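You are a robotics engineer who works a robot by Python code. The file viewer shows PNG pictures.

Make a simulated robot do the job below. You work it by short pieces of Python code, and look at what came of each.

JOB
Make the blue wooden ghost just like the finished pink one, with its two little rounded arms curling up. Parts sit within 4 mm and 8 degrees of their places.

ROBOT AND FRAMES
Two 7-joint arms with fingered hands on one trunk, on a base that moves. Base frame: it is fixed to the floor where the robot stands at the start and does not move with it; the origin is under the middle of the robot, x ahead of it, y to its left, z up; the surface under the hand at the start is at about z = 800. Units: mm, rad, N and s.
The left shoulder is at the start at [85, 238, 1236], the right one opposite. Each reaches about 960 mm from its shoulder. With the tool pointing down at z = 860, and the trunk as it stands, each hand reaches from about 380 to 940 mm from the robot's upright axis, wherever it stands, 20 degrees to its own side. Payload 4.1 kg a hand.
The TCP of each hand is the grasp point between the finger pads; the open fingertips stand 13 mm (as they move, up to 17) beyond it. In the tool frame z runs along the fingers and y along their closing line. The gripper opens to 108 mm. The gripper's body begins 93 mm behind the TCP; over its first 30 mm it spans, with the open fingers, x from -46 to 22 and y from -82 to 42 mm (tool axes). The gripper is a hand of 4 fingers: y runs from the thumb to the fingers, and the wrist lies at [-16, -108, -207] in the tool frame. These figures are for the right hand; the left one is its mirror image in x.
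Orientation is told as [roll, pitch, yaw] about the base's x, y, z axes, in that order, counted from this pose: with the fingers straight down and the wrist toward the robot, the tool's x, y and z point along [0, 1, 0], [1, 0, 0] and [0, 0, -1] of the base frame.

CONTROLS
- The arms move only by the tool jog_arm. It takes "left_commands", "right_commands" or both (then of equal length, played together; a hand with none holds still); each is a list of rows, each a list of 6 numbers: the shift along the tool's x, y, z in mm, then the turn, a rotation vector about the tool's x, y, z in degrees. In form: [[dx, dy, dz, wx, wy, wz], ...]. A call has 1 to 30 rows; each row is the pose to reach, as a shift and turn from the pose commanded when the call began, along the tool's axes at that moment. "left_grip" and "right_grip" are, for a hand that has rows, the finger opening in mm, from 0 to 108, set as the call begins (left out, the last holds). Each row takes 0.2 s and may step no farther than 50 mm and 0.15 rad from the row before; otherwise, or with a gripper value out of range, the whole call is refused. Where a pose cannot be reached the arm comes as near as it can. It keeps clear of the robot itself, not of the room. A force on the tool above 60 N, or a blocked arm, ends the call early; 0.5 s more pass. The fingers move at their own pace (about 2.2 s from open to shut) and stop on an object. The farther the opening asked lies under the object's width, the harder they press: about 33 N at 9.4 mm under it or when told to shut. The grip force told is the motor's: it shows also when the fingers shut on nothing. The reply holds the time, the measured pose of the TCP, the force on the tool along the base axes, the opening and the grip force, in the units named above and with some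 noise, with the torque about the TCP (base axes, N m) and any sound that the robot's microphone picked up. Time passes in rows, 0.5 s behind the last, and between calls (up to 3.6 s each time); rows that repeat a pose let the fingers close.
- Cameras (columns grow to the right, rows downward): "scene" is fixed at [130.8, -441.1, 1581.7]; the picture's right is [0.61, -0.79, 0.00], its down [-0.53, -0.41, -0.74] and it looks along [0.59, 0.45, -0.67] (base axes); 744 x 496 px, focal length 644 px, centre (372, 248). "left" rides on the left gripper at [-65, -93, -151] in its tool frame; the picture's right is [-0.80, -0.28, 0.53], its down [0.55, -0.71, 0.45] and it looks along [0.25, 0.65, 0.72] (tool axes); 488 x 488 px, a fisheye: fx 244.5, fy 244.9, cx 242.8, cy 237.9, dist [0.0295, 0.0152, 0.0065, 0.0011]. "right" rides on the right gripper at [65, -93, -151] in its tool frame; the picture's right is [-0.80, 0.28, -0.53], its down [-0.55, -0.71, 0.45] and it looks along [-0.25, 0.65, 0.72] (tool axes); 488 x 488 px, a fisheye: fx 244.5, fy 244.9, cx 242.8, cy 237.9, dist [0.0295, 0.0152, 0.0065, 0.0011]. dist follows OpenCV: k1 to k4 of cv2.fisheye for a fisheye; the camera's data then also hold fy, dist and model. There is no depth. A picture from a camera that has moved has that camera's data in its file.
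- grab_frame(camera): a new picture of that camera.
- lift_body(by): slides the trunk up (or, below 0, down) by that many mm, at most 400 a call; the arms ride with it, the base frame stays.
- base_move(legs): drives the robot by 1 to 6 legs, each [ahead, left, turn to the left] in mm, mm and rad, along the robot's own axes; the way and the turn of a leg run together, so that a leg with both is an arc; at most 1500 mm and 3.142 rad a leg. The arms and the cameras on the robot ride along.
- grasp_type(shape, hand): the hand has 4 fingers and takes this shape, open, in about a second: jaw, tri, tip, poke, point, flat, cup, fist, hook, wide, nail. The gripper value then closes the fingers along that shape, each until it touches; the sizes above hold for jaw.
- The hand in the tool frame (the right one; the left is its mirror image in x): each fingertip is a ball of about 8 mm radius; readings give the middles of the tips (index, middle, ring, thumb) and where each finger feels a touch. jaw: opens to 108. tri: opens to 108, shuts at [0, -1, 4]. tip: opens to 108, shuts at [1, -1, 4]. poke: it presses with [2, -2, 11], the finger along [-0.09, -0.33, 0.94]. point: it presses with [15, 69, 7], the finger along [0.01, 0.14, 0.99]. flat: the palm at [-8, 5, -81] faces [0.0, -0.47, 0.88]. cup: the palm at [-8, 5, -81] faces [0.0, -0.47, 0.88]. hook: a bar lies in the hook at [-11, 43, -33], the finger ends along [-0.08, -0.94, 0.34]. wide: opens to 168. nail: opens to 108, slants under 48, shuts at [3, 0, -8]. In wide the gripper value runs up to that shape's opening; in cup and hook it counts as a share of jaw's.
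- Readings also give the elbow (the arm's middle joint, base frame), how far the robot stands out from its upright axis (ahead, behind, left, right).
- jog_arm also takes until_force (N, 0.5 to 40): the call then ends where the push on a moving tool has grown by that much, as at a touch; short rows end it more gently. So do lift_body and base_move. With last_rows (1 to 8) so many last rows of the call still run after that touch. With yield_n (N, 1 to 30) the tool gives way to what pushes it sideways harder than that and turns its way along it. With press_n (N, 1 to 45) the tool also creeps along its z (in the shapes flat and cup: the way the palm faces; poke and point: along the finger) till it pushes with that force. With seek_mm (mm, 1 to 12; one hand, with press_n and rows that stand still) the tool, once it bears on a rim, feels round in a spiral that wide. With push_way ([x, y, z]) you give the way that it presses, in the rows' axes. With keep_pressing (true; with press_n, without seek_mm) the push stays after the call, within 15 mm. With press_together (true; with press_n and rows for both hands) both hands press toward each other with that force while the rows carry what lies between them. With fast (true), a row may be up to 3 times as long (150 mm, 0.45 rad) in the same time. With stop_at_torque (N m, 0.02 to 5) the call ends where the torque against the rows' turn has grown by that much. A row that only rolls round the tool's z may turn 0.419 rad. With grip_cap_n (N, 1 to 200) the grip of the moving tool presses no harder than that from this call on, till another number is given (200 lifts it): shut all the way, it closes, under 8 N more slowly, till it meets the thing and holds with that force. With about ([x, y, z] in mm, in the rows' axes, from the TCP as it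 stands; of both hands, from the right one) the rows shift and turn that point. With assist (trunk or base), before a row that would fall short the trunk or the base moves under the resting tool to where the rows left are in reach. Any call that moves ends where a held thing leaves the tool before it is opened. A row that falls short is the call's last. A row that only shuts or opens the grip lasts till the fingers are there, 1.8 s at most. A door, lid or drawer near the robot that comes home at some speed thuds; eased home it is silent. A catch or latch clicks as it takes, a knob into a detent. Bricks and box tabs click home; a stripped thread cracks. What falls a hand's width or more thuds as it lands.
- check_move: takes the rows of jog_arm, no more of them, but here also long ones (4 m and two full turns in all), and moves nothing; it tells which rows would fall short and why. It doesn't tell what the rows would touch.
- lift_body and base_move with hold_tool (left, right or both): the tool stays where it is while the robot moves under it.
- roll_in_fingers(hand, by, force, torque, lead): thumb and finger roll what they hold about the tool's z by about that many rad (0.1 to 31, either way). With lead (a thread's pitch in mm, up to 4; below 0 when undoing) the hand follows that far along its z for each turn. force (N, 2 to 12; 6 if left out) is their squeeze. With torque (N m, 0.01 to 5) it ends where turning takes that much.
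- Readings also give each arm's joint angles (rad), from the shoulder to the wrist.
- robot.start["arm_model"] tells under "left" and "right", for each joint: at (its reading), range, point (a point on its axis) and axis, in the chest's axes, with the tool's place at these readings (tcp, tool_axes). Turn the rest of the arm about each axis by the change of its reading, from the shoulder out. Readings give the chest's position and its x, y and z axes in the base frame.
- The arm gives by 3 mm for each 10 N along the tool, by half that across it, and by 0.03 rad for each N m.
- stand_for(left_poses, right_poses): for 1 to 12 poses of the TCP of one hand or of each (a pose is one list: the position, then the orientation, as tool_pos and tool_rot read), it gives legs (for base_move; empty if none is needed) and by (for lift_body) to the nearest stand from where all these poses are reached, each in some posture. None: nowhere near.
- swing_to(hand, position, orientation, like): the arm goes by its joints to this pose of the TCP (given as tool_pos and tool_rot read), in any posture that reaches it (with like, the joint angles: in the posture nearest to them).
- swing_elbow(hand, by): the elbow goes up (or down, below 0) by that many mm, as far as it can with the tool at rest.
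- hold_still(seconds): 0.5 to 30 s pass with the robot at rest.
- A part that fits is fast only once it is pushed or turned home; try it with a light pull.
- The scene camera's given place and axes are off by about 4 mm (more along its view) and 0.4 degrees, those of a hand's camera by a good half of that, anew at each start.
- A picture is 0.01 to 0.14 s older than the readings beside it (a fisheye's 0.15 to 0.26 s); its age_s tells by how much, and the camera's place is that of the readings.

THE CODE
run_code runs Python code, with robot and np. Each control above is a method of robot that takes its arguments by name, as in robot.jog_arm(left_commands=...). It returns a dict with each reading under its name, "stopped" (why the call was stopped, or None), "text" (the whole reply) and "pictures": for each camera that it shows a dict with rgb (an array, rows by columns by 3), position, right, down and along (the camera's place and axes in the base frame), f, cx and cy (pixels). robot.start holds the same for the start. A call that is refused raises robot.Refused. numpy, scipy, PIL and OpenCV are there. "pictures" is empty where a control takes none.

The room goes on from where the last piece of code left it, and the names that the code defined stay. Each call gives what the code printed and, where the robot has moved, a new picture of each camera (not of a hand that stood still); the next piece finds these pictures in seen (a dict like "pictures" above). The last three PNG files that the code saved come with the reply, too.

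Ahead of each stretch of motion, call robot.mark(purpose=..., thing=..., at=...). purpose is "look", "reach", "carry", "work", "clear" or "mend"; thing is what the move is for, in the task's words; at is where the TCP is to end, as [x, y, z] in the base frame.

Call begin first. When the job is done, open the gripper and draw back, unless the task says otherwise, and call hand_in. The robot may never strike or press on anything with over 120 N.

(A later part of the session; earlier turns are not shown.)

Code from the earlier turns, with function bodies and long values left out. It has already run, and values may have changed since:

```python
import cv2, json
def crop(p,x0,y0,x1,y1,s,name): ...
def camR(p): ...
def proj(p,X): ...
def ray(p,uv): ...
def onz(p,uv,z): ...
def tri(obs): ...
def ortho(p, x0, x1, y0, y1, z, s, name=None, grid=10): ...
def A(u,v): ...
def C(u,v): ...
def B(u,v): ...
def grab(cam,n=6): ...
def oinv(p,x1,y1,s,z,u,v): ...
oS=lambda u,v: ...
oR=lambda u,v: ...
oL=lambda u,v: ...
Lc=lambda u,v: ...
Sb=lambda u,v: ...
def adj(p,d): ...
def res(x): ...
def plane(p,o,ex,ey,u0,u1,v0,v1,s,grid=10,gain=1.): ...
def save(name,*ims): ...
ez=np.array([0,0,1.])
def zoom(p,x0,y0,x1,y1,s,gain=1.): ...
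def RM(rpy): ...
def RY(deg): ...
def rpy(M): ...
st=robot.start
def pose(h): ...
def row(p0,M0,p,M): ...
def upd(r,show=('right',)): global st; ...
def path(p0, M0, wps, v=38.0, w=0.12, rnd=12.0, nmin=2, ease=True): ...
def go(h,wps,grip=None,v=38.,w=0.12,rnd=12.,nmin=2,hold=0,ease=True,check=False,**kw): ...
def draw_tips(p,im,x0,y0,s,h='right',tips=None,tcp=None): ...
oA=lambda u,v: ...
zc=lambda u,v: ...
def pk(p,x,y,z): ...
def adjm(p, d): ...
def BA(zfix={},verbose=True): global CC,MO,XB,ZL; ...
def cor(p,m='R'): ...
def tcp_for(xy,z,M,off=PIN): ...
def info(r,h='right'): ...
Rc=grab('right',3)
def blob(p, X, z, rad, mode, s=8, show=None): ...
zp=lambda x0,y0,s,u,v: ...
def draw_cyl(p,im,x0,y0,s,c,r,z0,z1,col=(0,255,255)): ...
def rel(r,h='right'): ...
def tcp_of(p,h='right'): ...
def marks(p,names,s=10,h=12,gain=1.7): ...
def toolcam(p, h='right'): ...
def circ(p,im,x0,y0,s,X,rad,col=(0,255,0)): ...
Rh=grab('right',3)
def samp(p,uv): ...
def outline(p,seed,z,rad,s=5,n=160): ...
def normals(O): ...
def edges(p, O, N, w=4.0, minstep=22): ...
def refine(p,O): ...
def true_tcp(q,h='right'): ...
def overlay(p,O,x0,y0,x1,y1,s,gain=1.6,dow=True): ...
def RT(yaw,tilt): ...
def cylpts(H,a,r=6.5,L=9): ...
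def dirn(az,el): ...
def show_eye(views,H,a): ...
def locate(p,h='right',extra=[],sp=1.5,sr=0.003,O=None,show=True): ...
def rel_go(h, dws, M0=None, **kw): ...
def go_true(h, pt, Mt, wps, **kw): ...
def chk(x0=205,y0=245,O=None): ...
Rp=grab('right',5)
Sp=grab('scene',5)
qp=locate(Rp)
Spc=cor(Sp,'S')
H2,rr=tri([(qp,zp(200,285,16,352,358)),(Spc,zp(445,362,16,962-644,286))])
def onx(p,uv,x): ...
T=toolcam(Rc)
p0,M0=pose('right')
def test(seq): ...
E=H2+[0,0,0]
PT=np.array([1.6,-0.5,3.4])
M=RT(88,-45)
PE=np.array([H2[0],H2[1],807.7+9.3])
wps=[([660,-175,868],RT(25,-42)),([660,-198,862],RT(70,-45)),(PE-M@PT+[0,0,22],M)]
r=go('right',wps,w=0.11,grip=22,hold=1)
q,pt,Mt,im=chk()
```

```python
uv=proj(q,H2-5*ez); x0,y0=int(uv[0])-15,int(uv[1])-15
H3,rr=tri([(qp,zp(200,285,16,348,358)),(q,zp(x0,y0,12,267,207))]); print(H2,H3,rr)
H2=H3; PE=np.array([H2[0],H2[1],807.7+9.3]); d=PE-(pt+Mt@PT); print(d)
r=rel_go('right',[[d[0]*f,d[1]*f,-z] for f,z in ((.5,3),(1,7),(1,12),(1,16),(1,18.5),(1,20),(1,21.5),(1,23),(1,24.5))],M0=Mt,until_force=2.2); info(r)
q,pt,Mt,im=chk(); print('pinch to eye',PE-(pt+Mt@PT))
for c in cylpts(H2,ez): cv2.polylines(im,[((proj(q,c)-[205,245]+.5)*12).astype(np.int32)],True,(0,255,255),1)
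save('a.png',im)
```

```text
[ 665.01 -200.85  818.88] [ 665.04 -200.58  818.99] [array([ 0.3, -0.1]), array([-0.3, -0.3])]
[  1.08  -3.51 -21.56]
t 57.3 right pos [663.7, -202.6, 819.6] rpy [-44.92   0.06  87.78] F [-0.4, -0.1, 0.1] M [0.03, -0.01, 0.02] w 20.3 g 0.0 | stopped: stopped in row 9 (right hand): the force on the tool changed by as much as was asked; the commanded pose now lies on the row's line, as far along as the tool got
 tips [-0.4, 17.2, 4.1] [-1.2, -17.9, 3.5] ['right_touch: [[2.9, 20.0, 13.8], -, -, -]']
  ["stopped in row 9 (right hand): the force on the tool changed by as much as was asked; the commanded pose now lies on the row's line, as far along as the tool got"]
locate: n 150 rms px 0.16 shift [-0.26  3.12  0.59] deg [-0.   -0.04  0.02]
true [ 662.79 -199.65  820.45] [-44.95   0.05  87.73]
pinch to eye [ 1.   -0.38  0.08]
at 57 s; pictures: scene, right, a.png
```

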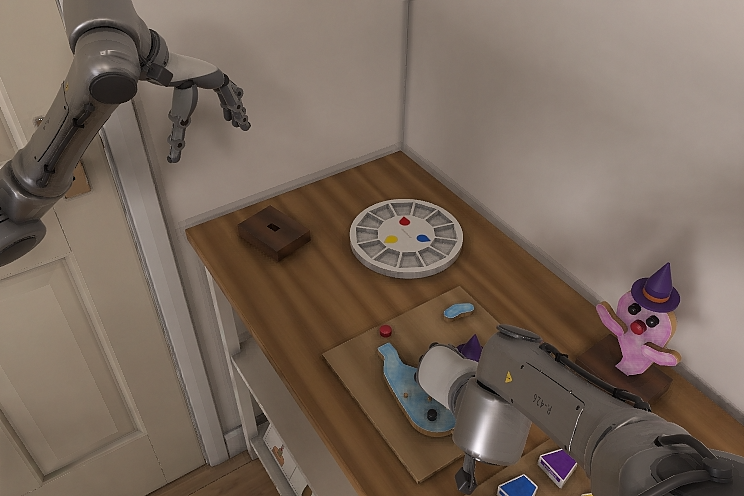

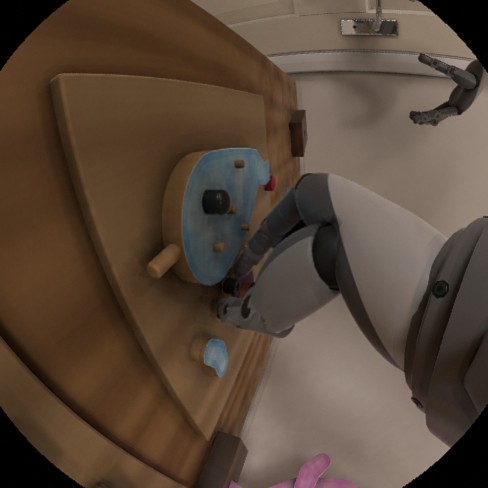

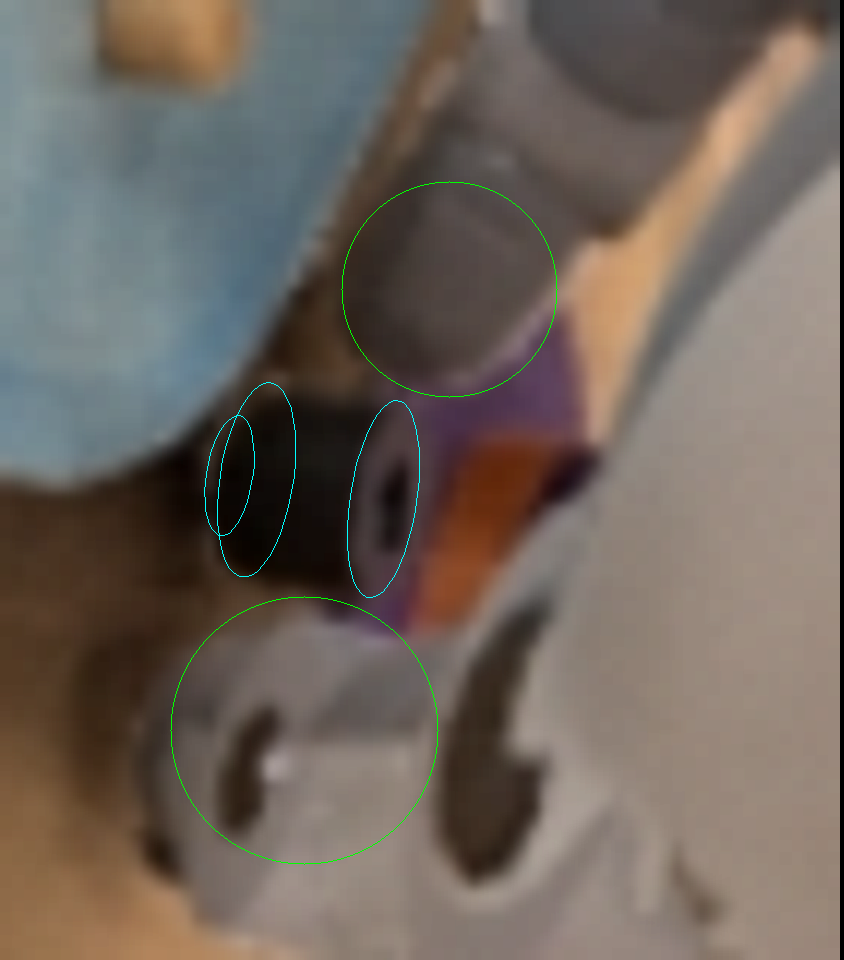

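```python
p0,M0=pose('right'); Q=np.array([675,35,801.2])
for y1 in (70,50):
    test([([660,-120,845],RT(85,-25)),(Q+[0,0,35],RT(y1,40)),(Q+[0,0,12],RT(y1,47)),(Q+[0,0,45],RT(y1,10)),(Q+[0,0,10],RT(y1,-40)),(Q+[0,0,10],RT(y1,30)),(Q+[0,0,5],RT(y1,0)),([609,-206,850],RT(40,0))])
```

```text
right hand would fall short: row 2, 3, 4 (row 2: joint 5 at its end (1 is at the shoulder); short by 18.0 mm and 0.14 rad; another posture of the arm reaches the last pose; with assist the robot looks for a place from which the rows are in reach)
every row is in reach
at 57 s; pictures: scene
```

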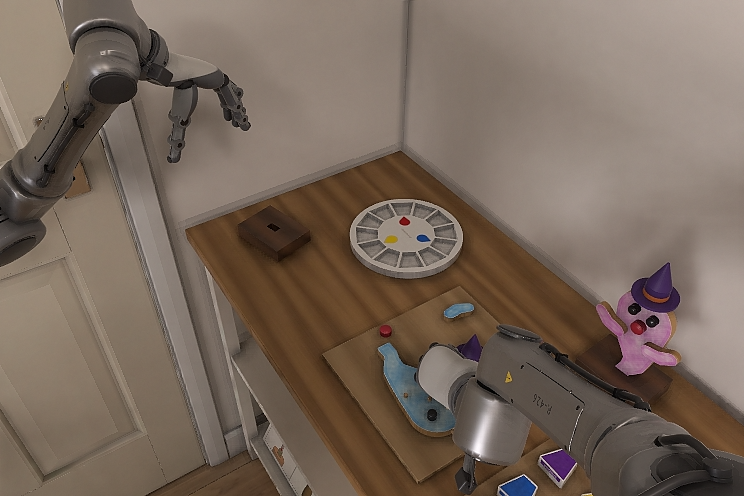

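```python
def touches(r,h='right'):
    t=r.get(h+'_touch'); return t
Q=np.array([675,50,800.7]); M1=RT(50,47)
r=rel_go('right',[[.9,-.3,.6]]*8,M0=Mt,right_grip=0,grip_cap_n=3.5); info(r); print(r.get('right_touch'))
tt=r.get('right_touch'); tp=np.array(r['right_fingertips'])
ok=False
if tt and tt[0] is not None and tt[3] is not None and r['right_gripper_width']>6:
    n0=Mt@(np.array(tt[0])-tp[0]); n3=Mt@(np.array(tt[3])-tp[3]); print(n0,n3)
    ok=abs(n0[0]+n3[0])/2<1.1 and abs(n0[2]+n3[2])/2<1.3
print('ok',ok)
if ok:
    p0,M0=pose('right')
    r=go('right',[(p0+[0,2,22],M0),([662,-140,843],RT(80,-25)),([668,-30,843],RT(60,22)),(Q+[0,-4,36],M1),(Q+[0,0,20],M1)],v=36,w=0.125,rnd=9); info(r)
    if not r['stopped']:
        r=rel_go('right',[[0,0,-z] for z in (2,4,5.5,7,8.5,10)],until_force=2.2); info(r)
        r=rel_go('right',[[0,0,.7]]*3,right_grip=19); info(r)
```

```text
t 59.0 right pos [665.5, -203.7, 820.4] rpy [-44.92   0.06  87.78] F [0.4, 0.5, 1.4] M [0.0, -0.04, 0.01] w 7.9 g 3.2 | stopped: None
 tips [0.5, 12.1, 3.4] [-0.6, -13.2, 4.8] ['right_touch: [[2.1, 7.1, 2.8], -, -, [1.0, -6.3, 3.6]]']
  []
[[2.1, 7.1, 2.8], None, None, [1.0, -6.3, 3.6]]
[-1.75 -4.94 -0.7 ] [-1.71  6.97 -0.29]
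ok False
at 59 s; pictures: scene, right
```

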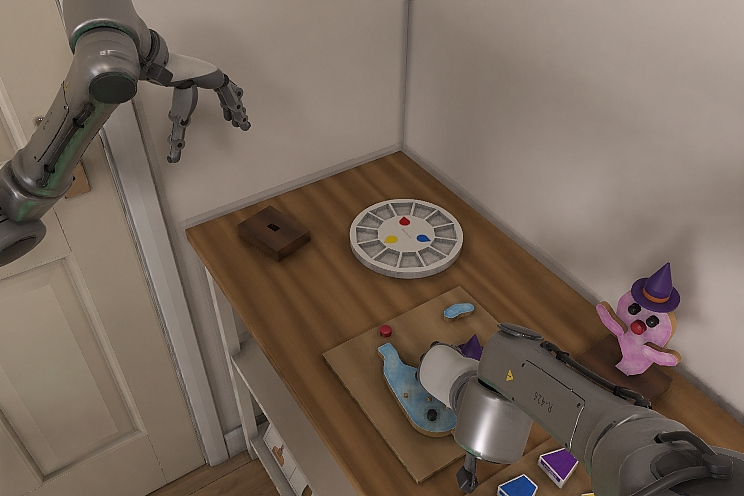

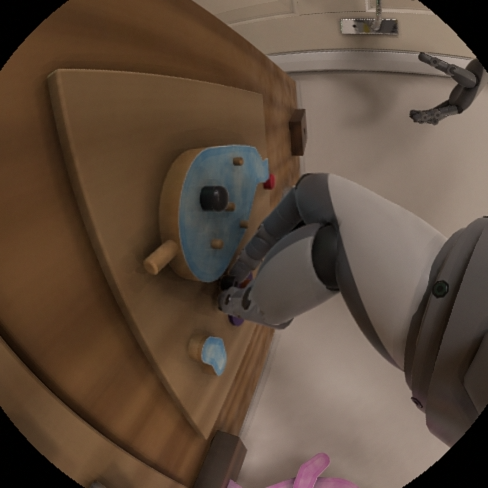

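```python
q,pt,Mt,im=chk(); print('pinch to eye',PE-(pt+Mt@PT))
for c in cylpts(H2,ez): cv2.polylines(im,[((proj(q,c)-[205,245]+.5)*12).astype(np.int32)],True,(0,255,255),1)
save('a.png',im,zoom(q,205,245,275,325,12,3.2))
```

```text
locate: n 150 rms px 0.16 shift [-0.24  4.24  0.04] deg [-0.08 -0.08 -0.11]
true [ 664.71 -200.27  821.41] [-44.92   0.06  87.72]
pinch to eye [-0.92  0.24 -0.87]
at 59 s; pictures: a.png
```

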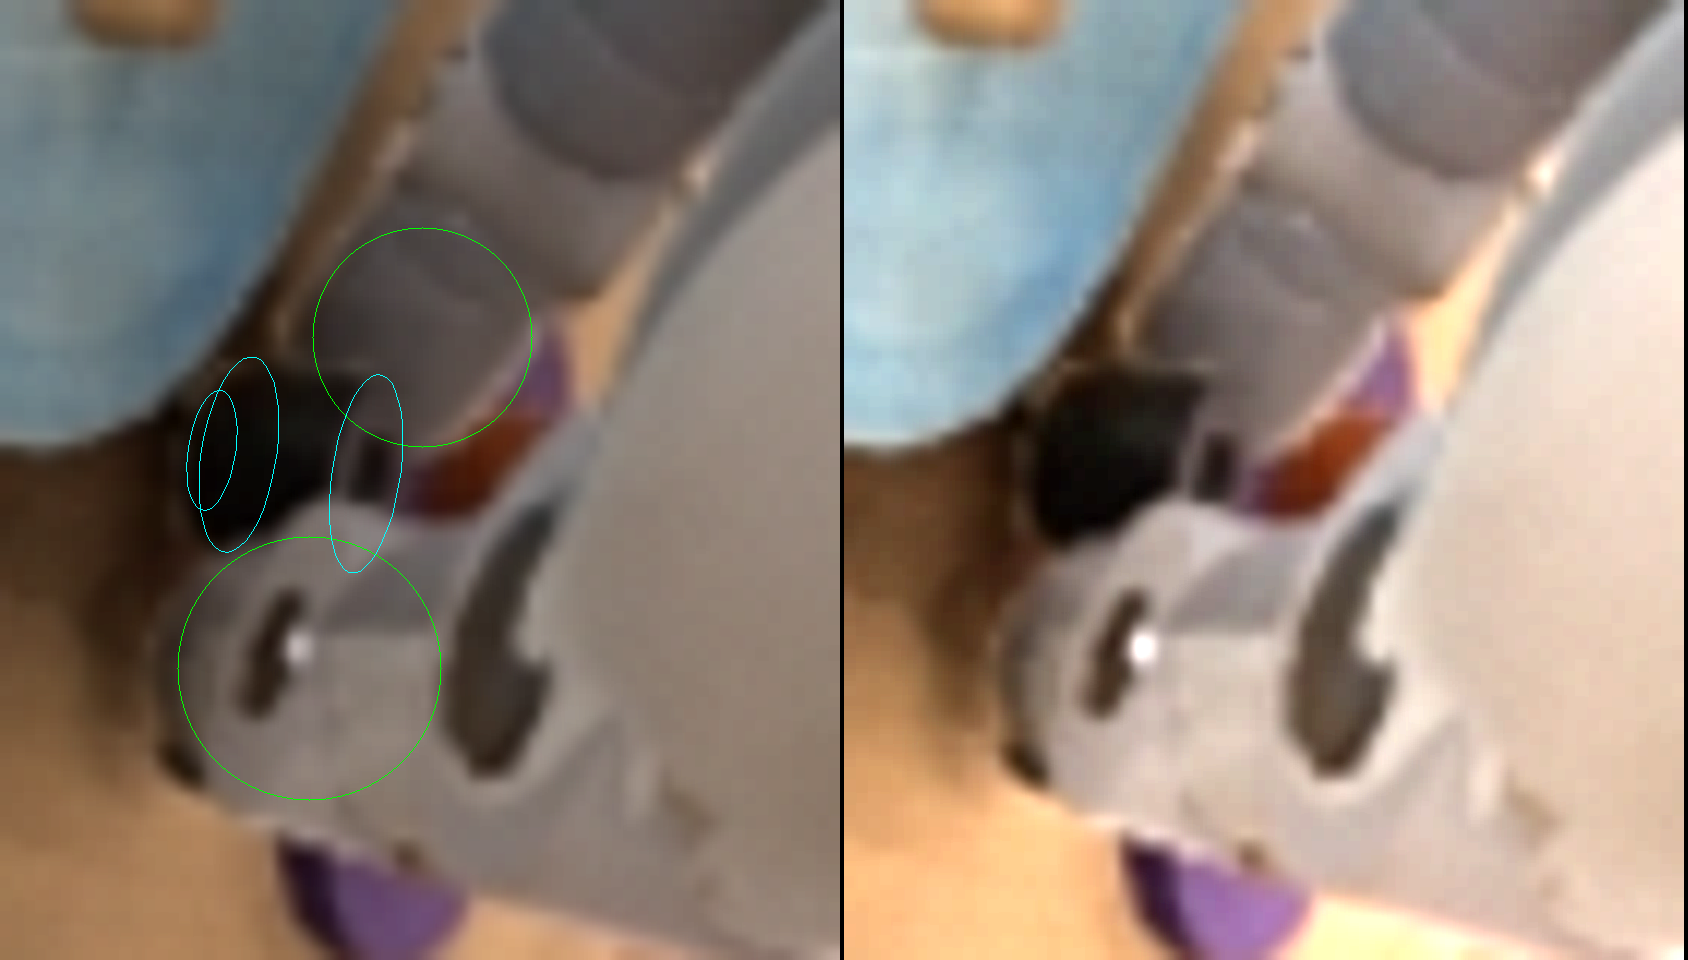

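```python
r=rel_go('right',[[0,0,0],[0,0,0],[-1.7,0,0],[-1.7,0,0]],M0=Mt,right_grip=17); info(r)
q,pt,Mt,im=chk(); print('pinch to eye',PE-(pt+Mt@PT))
for c in cylpts(H2,ez): cv2.polylines(im,[((proj(q,c)-[205,245]+.5)*12).astype(np.int32)],True,(0,255,255),1)
save('a.png',im,zoom(q,205,245,275,325,12,3.2))
```

```text
t 61.0 right pos [663.3, -204.2, 821.6] rpy [-44.92   0.06  87.78] F [0.2, 0.9, 0.2] M [-0.02, -0.01, 0.0] w 18.3 g 0.0 | stopped: None
 tips [0.0, 16.3, 4.3] [0.2, -18.3, 2.9] []
  []
locate: n 151 rms px 0.19 shift [ 0.14  3.02 -0.5 ] deg [-0.04 -0.02 -0.13]
true [ 662.8  -200.72  821.39] [-44.88   0.11  87.62]
pinch to eye [ 1.    0.69 -0.86]
at 61 s; pictures: scene, right, a.png
```

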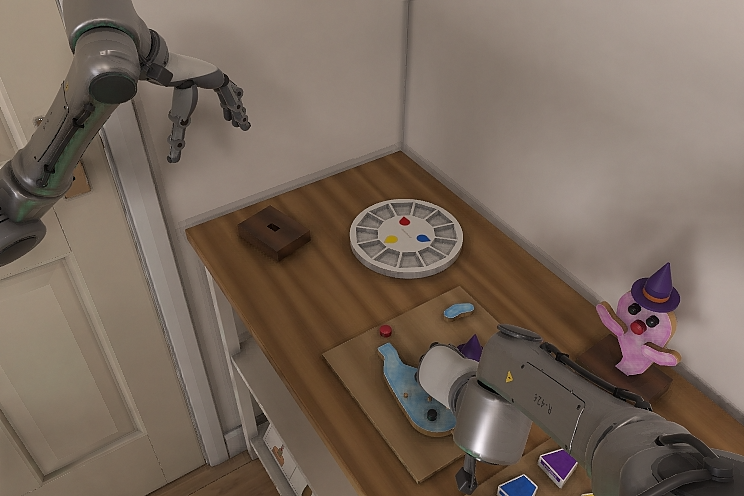

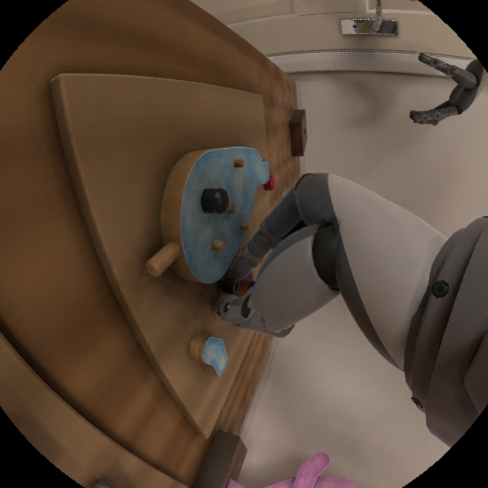

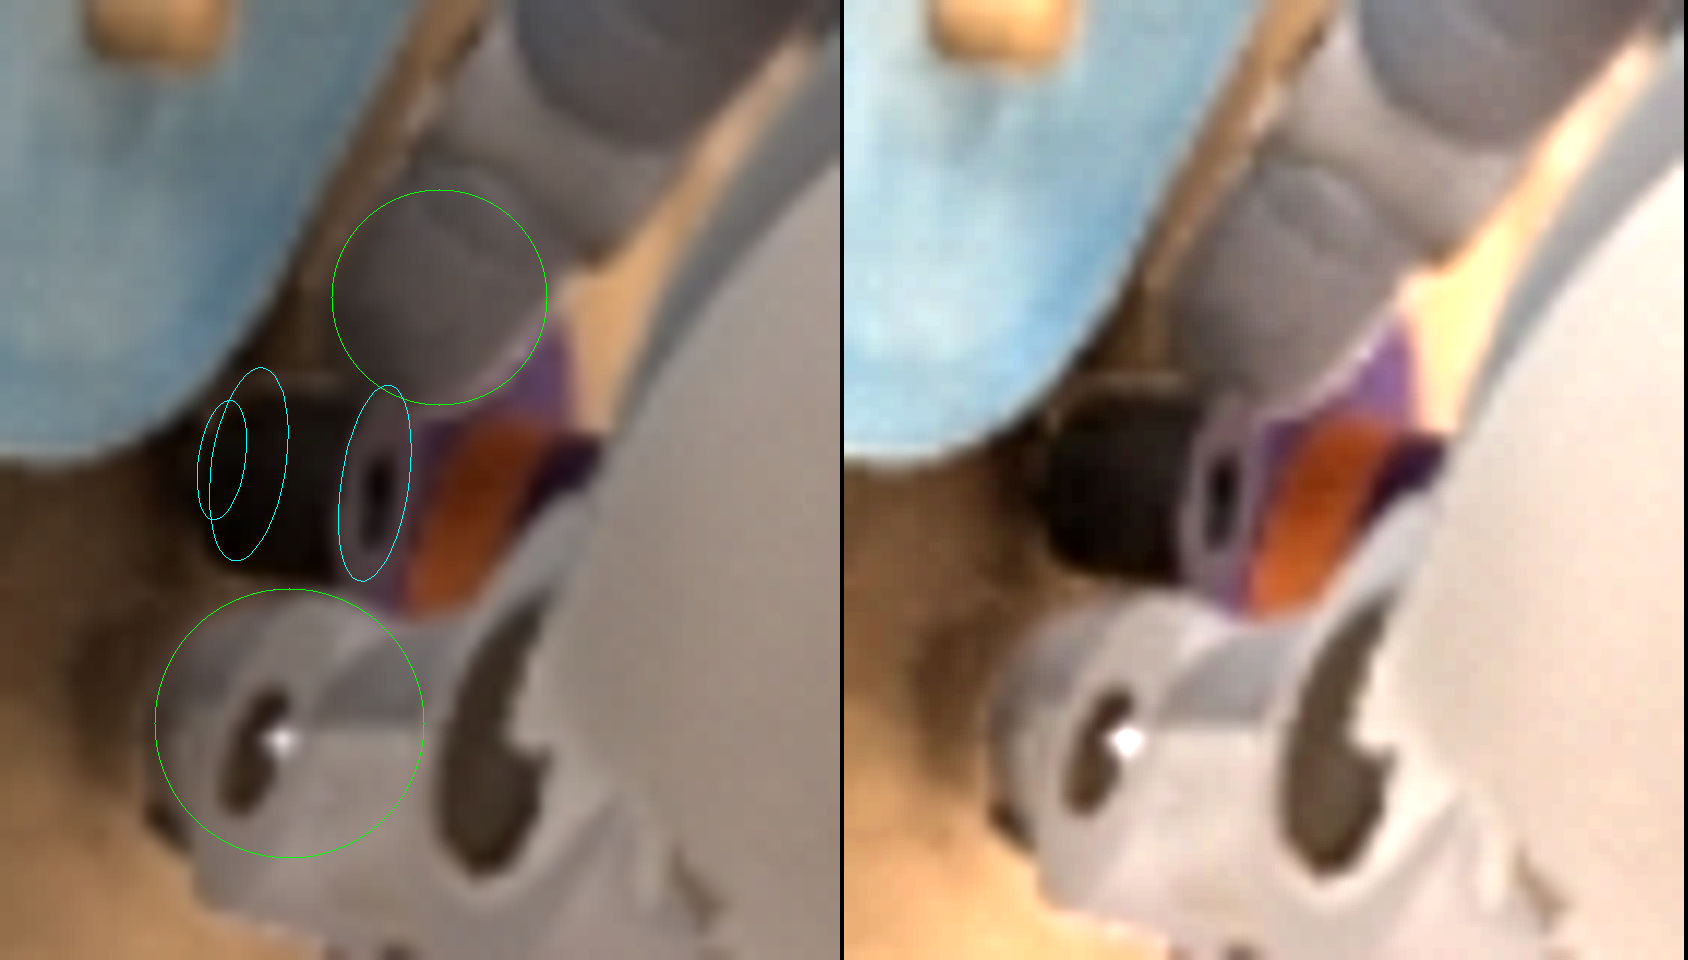

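```python
r=rel_go('right',[[.3,.4,-.5]]*7,M0=Mt,right_grip=0,grip_cap_n=3.5); info(r)
def centred(r,Mt,lim=1.1):
    tt=r.get('right_touch'); tp=np.array(r['right_fingertips'])
    if not(tt and tt[0] is not None and tt[3] is not None and r['right_gripper_width']>5): return False
    n=(np.array(tt[0])-tp[0]+np.array(tt[3])-tp[3])/2; n[1]=0; print('contact offset (base axes)',Mt@n); return np.linalg.norm(n)<lim
ok=centred(r,Mt,1.4); print('ok',ok)
if ok:
    p0,M0=pose('right')
    r=go('right',[(p0+[0,2,22],M0),([662,-140,843],RT(80,-25)),([668,-30,843],RT(60,22)),(Q+[0,-4,36],M1),(Q+[0,0,20],M1)],v=36,w=0.125,rnd=9); info(r)
    if not r['stopped']:
        r=rel_go('right',[[0,0,-z] for z in (2,4,5.5,7,8.5,10)],until_force=2.2); info(r)
        r=rel_go('right',[[0,0,.7]]*3,right_grip=19); info(r)
    p=grab('right',2); p=grab('right',3); save('a.png',zoom(p,205,245,275,325,12,2.6))
```

```text
t 63.0 right pos [663.3, -204.8, 820.1] rpy [-44.92   0.06  87.78] F [-0.7, 0.3, 0.4] M [0.01, 0.01, -0.02] w 8.9 g 3.1 | stopped: None
 tips [0.8, 10.6, 4.3] [0.5, -14.3, 3.4] ['right_touch: [[1.2, 6.0, 5.8], -, -, [1.2, -8.3, 2.8]]']
  []
contact offset (base axes) [-0.07  0.   -0.71]
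ok True
t 66.9 right pos [676.6, 53.8, 820.3] rpy [47.21  0.06 50.08] F [0.0, 0.0, 0.3] M [-0.04, -0.05, -0.03] w 9.0 g 3.5 | stopped: None
 tips [0.8, 10.6, 4.3] [0.5, -14.3, 3.4] ['right_touch: [[1.6, 5.9, 3.5], -, -, [0.9, -8.7, 2.9]]']
  []
t 68.8 right pos [678.0, 52.2, 812.3] rpy [47.1   0.11 49.85] F [0.5, -0.3, 1.5] M [-0.02, 0.01, 0.0] w 7.5 g 3.0 | stopped: stopped in row 6 (right hand): the force on the tool changed by as much as was asked; the commanded pose now lies on the row's line, as far along as the tool got
 tips [0.8, 10.6, 4.3] [0.5, -14.3, 3.4] ['right_touch: [[0.8, 5.7, 5.1], -, -, [-2.6, -9.6, 7.1]]']
  ["stopped in row 6 (right hand): the force on the tool changed by as much as was asked; the commanded pose now lies on the row's line, as far along as the tool got"]
t 70.5 right pos [678.6, 53.4, 813.2] rpy [46.98  0.11 50.13] F [0.3, 0.3, 0.0] M [0.0, -0.02, 0.01] w 18.5 g 0.1 | stopped: None
 tips [0.6, 17.2, 5.3] [-0.9, -20.5, 3.5] ['right_touch: [-, -, -, [-6.7, -20.7, 11.8]]']
  []
at 70 s; pictures: scene, right, a.png
```

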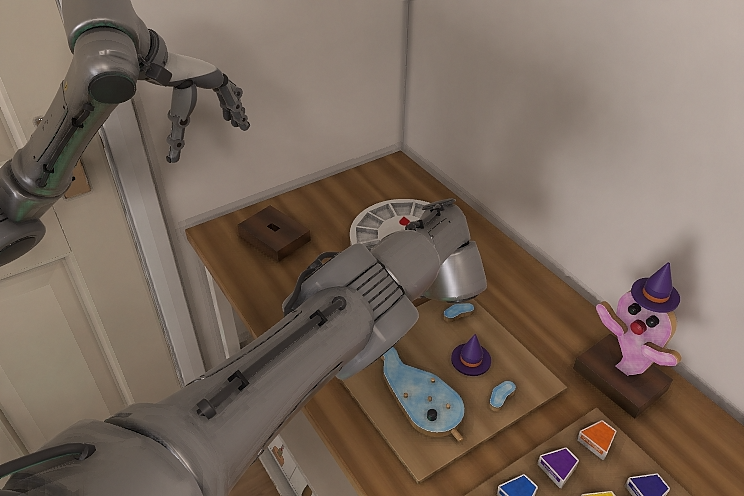

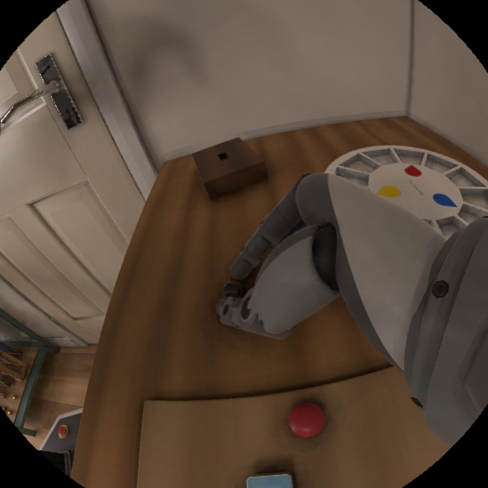

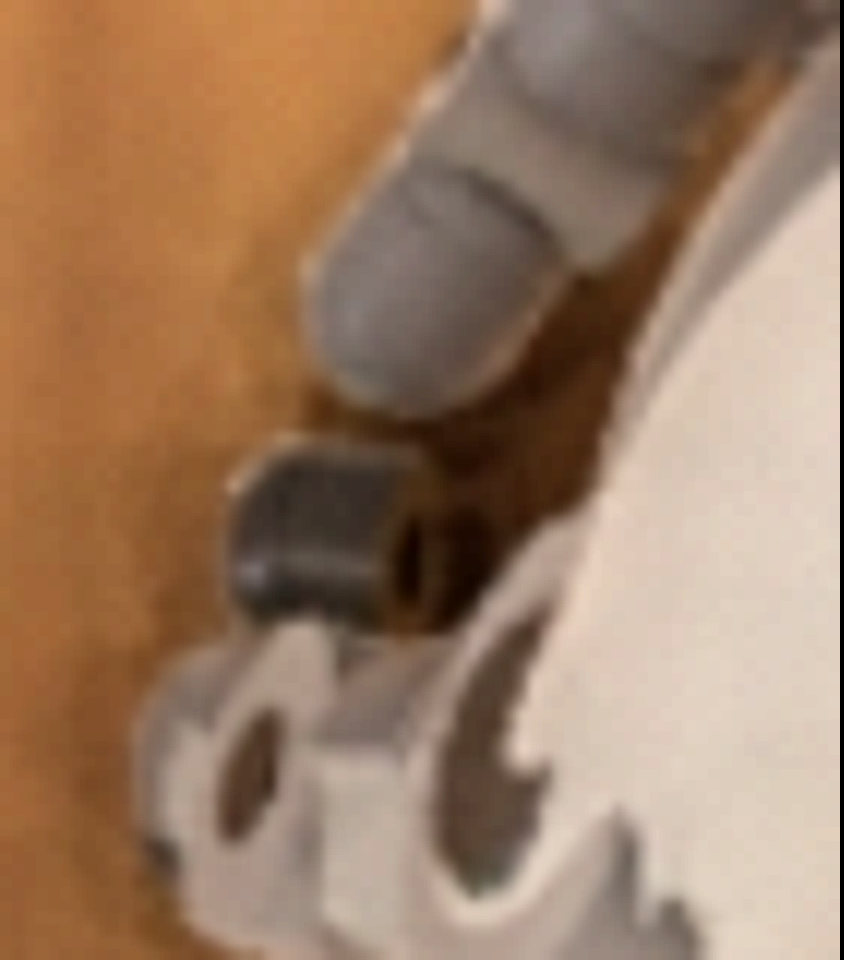

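```python
Rq=grab('right',6)
save('b.png',*marks(cor(Rq),['cNL','nose','t1','t2','s1','s2','s3','slot'],s=8,gain=2))
qq=cor(Rq); pt,Mt=true_tcp(qq); zt=(pt+Mt@np.array([-5.7,-20.7,12.15]))[2]; print(pt,zt)
Hh=onz(qq,zp(205,245,12,408,552),zt+6.6); Dm=onz(qq,zp(205,245,12,262,535),zt+6.6); print(Hh,Dm,np.degrees(np.arctan2(*(Hh-Dm)[1::-1])))
save('a.png',*[show_eye([qq],Hh,dirn(az,0))[0] for az in (-55,-45,-35,-25)])
```

```text
[676.67  53.26 813.28] 800.89133725204
[674.86  51.56 807.49] [666.72  58.12 807.49] -38.83820958268442
at 70 s; pictures: b.png, a.png
```

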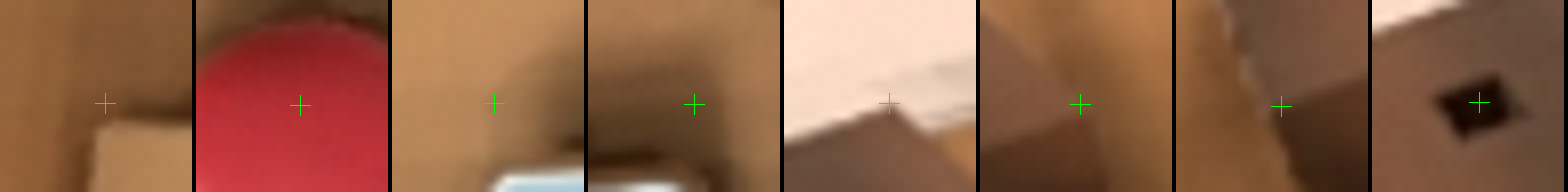

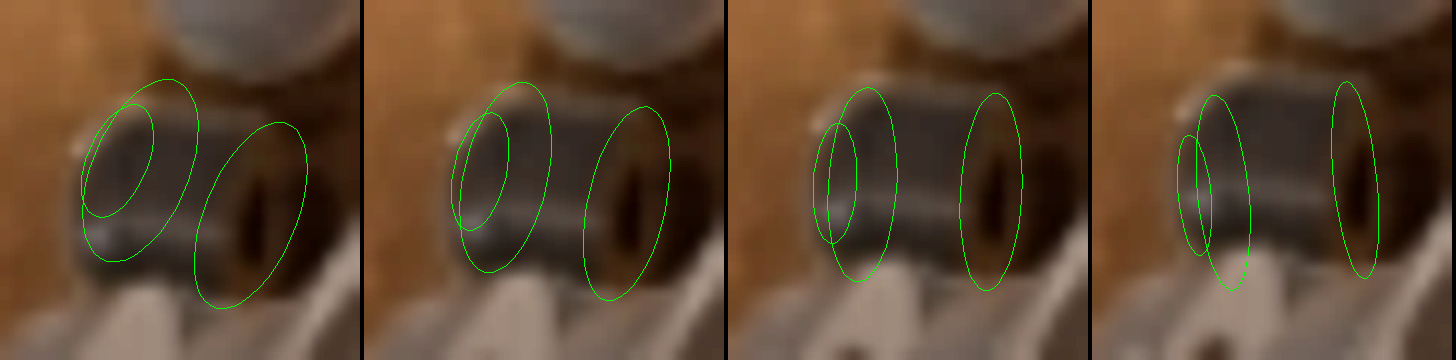

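```python
PT=np.array([1.7,-1,3.7]); PE=Hh-6*dirn(-39,0); print(PE,pt+Mt@PT)
p0,M0=pose('right')
def rock(P,yaw,t0,t1,n,zs):
    return [(P+[0,0,z]-RT(yaw,t)@PT,RT(yaw,t)) for t,z in zip(np.linspace(t0,t1,n+1)[1:],zs)]
for t in (-65,-60):
    test(rock(PE,51,47,t,8,[8]*7+[1])+rock(PE,51,t,90+t,6,[6]*6)+[([640,-100,850],RT(45,90+t)),([609,-206,832],RT(40,90+t))])
```

```text
[670.2   55.34 807.49] [673.06  54.98 812.02]
every row is in reach
every row is in reach
at 70 s; pictures: scene
```

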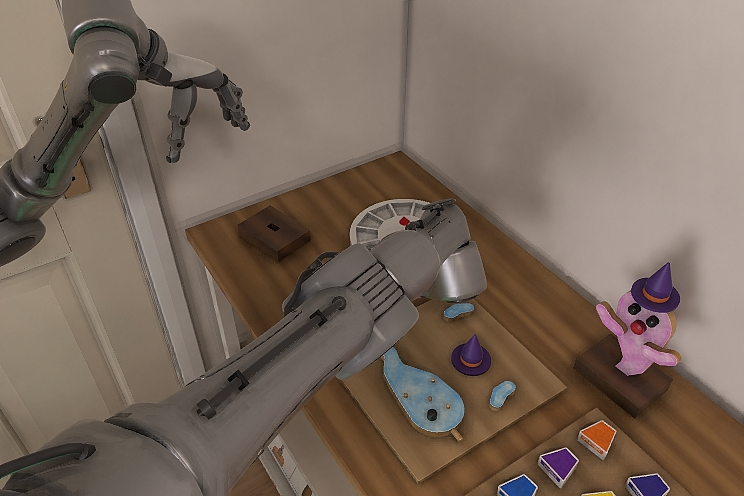

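```python
M2=RT(51,-65); robot.mark(purpose='mend',thing='dropped black eye',at=(PE-M2@PT).tolist())
wps=[(PE+[1.5,0,18]-RT(51,35)@PT,RT(51,35))]+rock(PE,51,35,-65,4,[20,20,18,13])
r=go_true('right',pt,Mt,wps,w=0.14,rnd=0,grip=24,hold=1); info(r); print(r['right_joint angles'],r['right_elbow'])
Rr=grab('right',2); Rr=grab('right',5); qq=cor(Rr); pt,Mt=true_tcp(qq); print(pt,np.degrees(rpy(Mt)),PE-(pt+Mt@PT))
save('a.png',*show_eye([qq,cor(grab('scene',3),'S')],Hh,dirn(-39,0)),zoom(Rr,190,245,270,325,10,2.4))
```

```text
t 75.0 right pos [667.4, 56.6, 822.6] rpy [-64.97   0.06  50.99] F [-0.2, 1.3, -1.0] M [0.0, 0.02, 0.01] w 25.7 g 0.1 | stopped: None
 tips [-0.3, 18.7, 3.7] [-0.9, -20.5, 3.5] []
  []
[1.672, -0.094, -2.236, 1.312, -2.627, 1.286, -1.955] [434.8, -66.6, 1227.9]
[667.13  56.46 824.33] [-64.97  -0.07  50.97] [  1.65   1.31 -13.74]
at 75 s; pictures: scene, right, a.png
```

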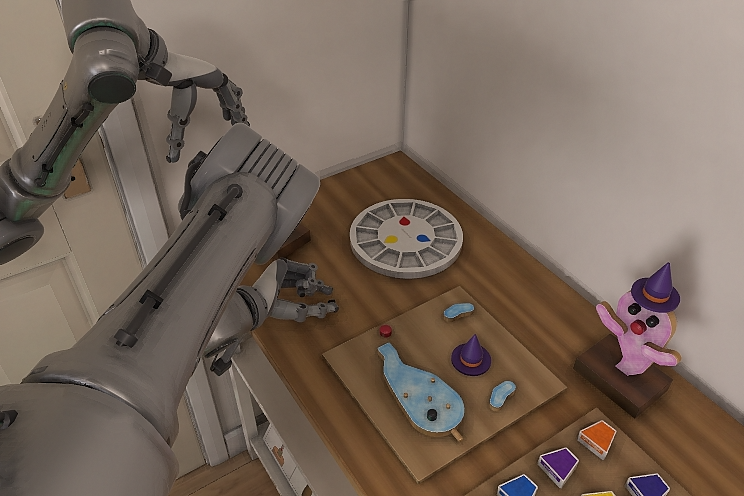

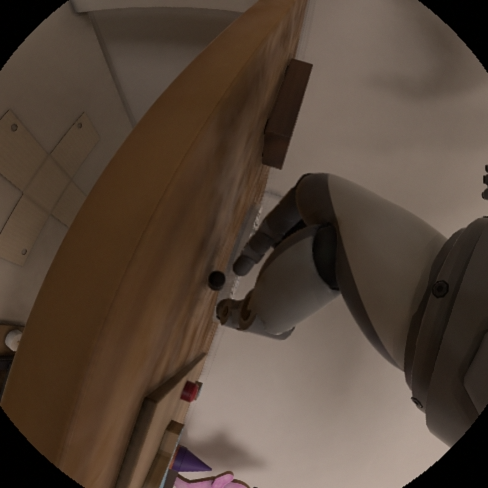

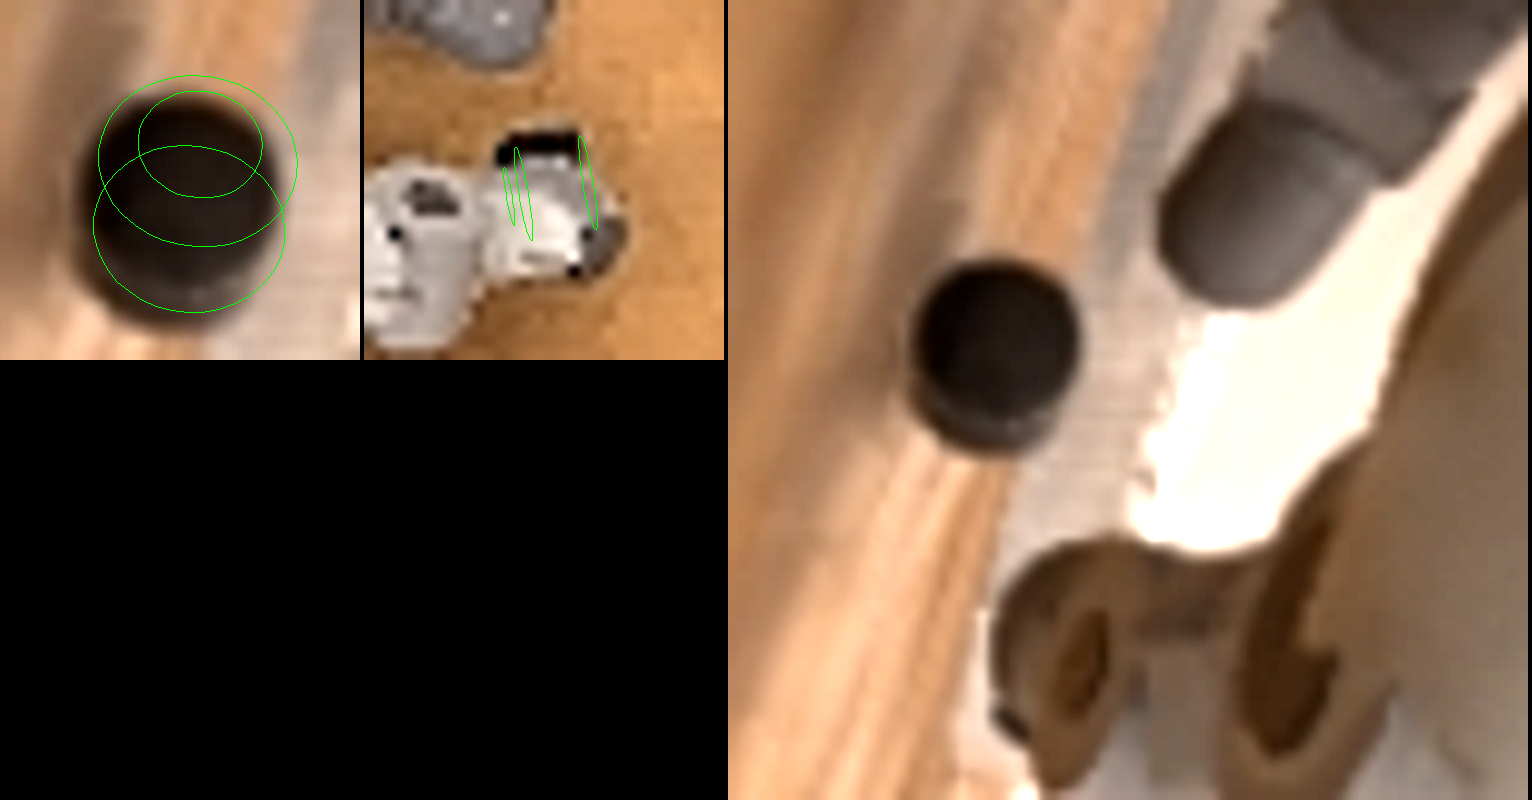

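```python
Sq=cor(grab('scene',6),'S')
im=zoom(Sq,290,275,350,330,16,1.7)
for t,rad in ((st['right_fingertips'][0],7.5),(st['right_fingertips'][3],8.3)):
    circ(Sq,im,290,275,16,pt+Mt@(np.array(t)+[1,0,.35]),rad)
for c in cylpts(Hh,dirn(-39,0)): cv2.polylines(im,[((proj(Sq,c)-[290,275]+.5)*16).astype(np.int32)],True,(0,255,255),1)
save('a.png',im)
print(proj(Sq,PE+dirn(-39,0))-proj(Sq,PE),proj(Sq,PE+dirn(51,0))-proj(Sq,PE),proj(Sq,PE+ez)-proj(Sq,PE))
print(proj(qq,PE+dirn(-39,0))-proj(qq,PE),proj(qq,PE+dirn(51,0))-proj(qq,PE),proj(qq,PE+ez)-proj(qq,PE))
```

```text
[ 0.6 -0.1] [-0.12 -0.43] [-0.03 -0.42]
[-0.08  0.63] [ 0.43 -1.01] [1.19 0.41]
at 75 s; pictures: a.png
```

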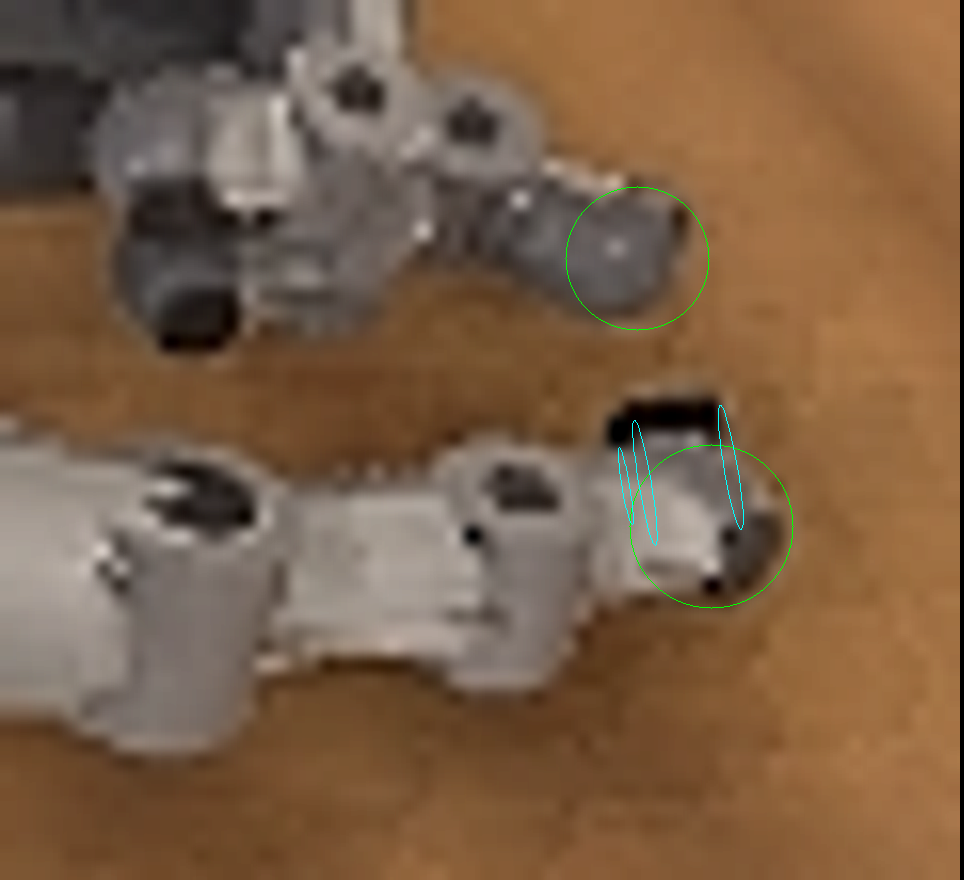

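```python
d=np.array([2.6,-.3,-14.5])
r=rel_go('right',[[d[0]*f,d[1]*f,-z] for f,z in ((.6,3),(1,7),(1,10),(1,12),(1,13.5),(1,15),(1,16.5),(1,18))],M0=Mt,until_force=2.5,right_grip=21); info(r)
Rr=grab('right',2); Rr=grab('right',5); Sq=cor(grab('scene',4),'S'); qq=cor(Rr); pt,Mt=true_tcp(qq); print(pt,np.degrees(rpy(Mt)),PE-(pt+Mt@PT))
im=zoom(Sq,305,285,350,330,16,1.7)
for t,rad in ((st['right_fingertips'][0],7.5),(st['right_fingertips'][3],8.3)):
    circ(Sq,im,305,285,16,pt+Mt@(np.array(t)+[1,0,.35]),rad)
for c in cylpts(Hh,dirn(-39,0)): cv2.polylines(im,[((proj(Sq,c)-[305,285]+.5)*16).astype(np.int32)],True,(0,255,255),1)
im2=zoom(Rr,205,245,275,325,11,2.6); T=toolcam(Rr)
for t,rad in ((st['right_fingertips'][0],7.5),(st['right_fingertips'][3],8.3)): circ(T,im2,205,245,11,np.array(t)+[1,0,.35],rad)
save('a.png',im,im2)
```

```text
t 77.1 right pos [669.2, 55.7, 808.7] rpy [-65.09  -0.06  50.99] F [0.1, -0.5, 2.0] M [0.01, -0.01, -0.06] w 19.0 g 0.1 | stopped: stopped in row 8 (right hand): the force on the tool changed by as much as was asked; the commanded pose now lies on the row's line, as far along as the tool got
 tips [0.4, 18.0, 5.0] [-1.2, -19.1, 4.0] ['right_touch: [[6.2, 18.7, 9.2], -, -, [6.6, -19.6, 6.9]]']
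  ["stopped in row 8 (right hand): the force on the tool changed by as much as was asked; the commanded pose now lies on the row's line, as far along as the tool got"]
[669.02  56.23 809.43] [-65.04  -0.13  50.93] [-0.24  1.54  1.16]
at 77 s; pictures: scene, right, a.png
```

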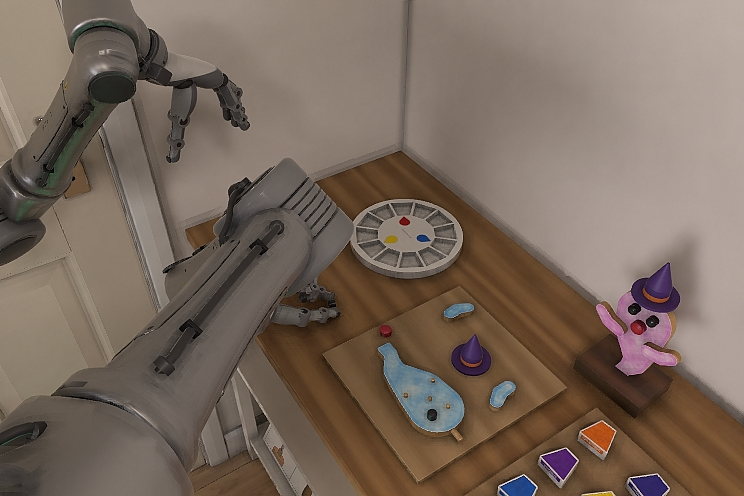

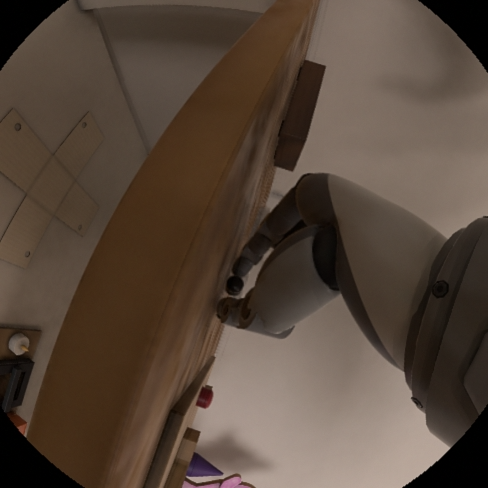

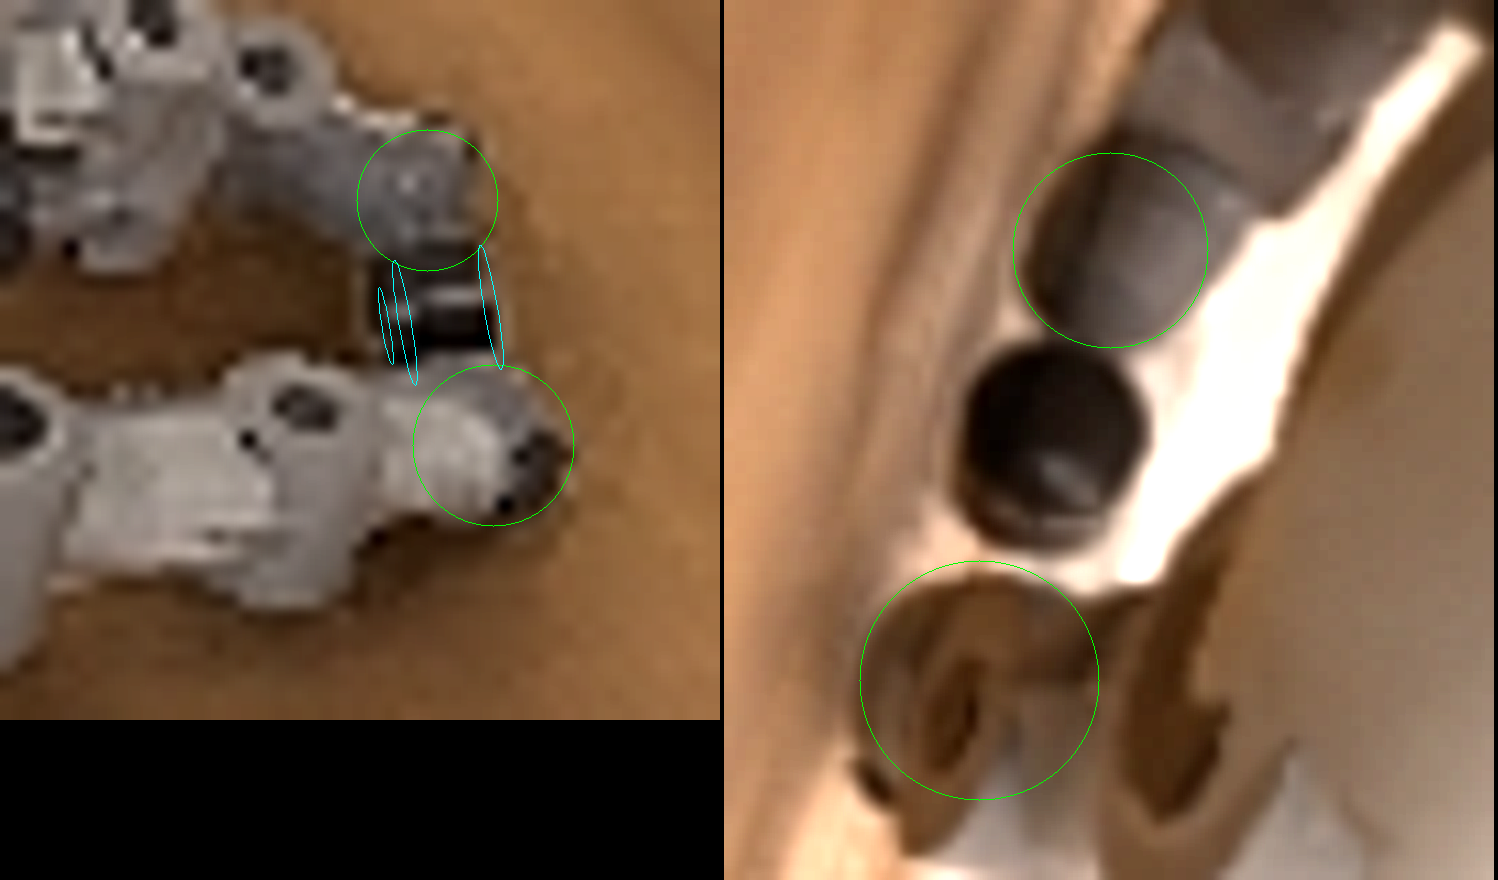

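```python
r=rel_go('right',[[0,0,.4]]*7,M0=Mt,right_grip=0,grip_cap_n=3.5); info(r)
ok=centred(r,Mt,3)
if r['right_gripper_width']>6:
    p0,M0=pose('right'); P0=p0+M0@PT
    r=go('right',[(P0+[0,0,3]-M0@PT,M0)]+rock(P0,51,-65,25,4,[6,8,8,9]),w=0.14,rnd=0); info(r); centred(r,pose('right')[1])
Rs=grab('right',2); Rs=grab('right',5); Sq=cor(grab('scene',4),'S'); qq=cor(Rs); pt,Mt=true_tcp(qq); print(pt,np.degrees(rpy(Mt)))
T=toolcam(Rs); im2=zoom(Rs,205,245,275,325,11,2.6); aT=Mt.T@-ez; mid=np.array([1.7,-1.5,3.9])
for c in cylpts(mid+5.7*aT,aT): cv2.polylines(im2,[((proj(T,c)-[205,245]+.5)*11).astype(np.int32)],True,(0,255,255),1)
save('a.png',im2,zoom(Rs,205,245,275,325,11,2.6))
```

```text
t 78.7 right pos [669.5, 55.9, 809.1] rpy [-64.97   0.06  50.99] F [0.5, -0.5, 1.2] M [-0.03, -0.01, 0.0] w 5.9 g 2.7 | stopped: None
 tips [0.9, 12.3, 4.8] [0.4, -13.2, 4.1] ['right_touch: [[1.8, 7.9, 4.9], -, -, [2.1, -7.7, 3.7]]']
  []
contact offset (base axes) [-0.53  0.43 -1.12]
[668.43  56.58 810.2 ] [-64.96  -0.02  50.98]
at 79 s; pictures: scene, right, a.png
```

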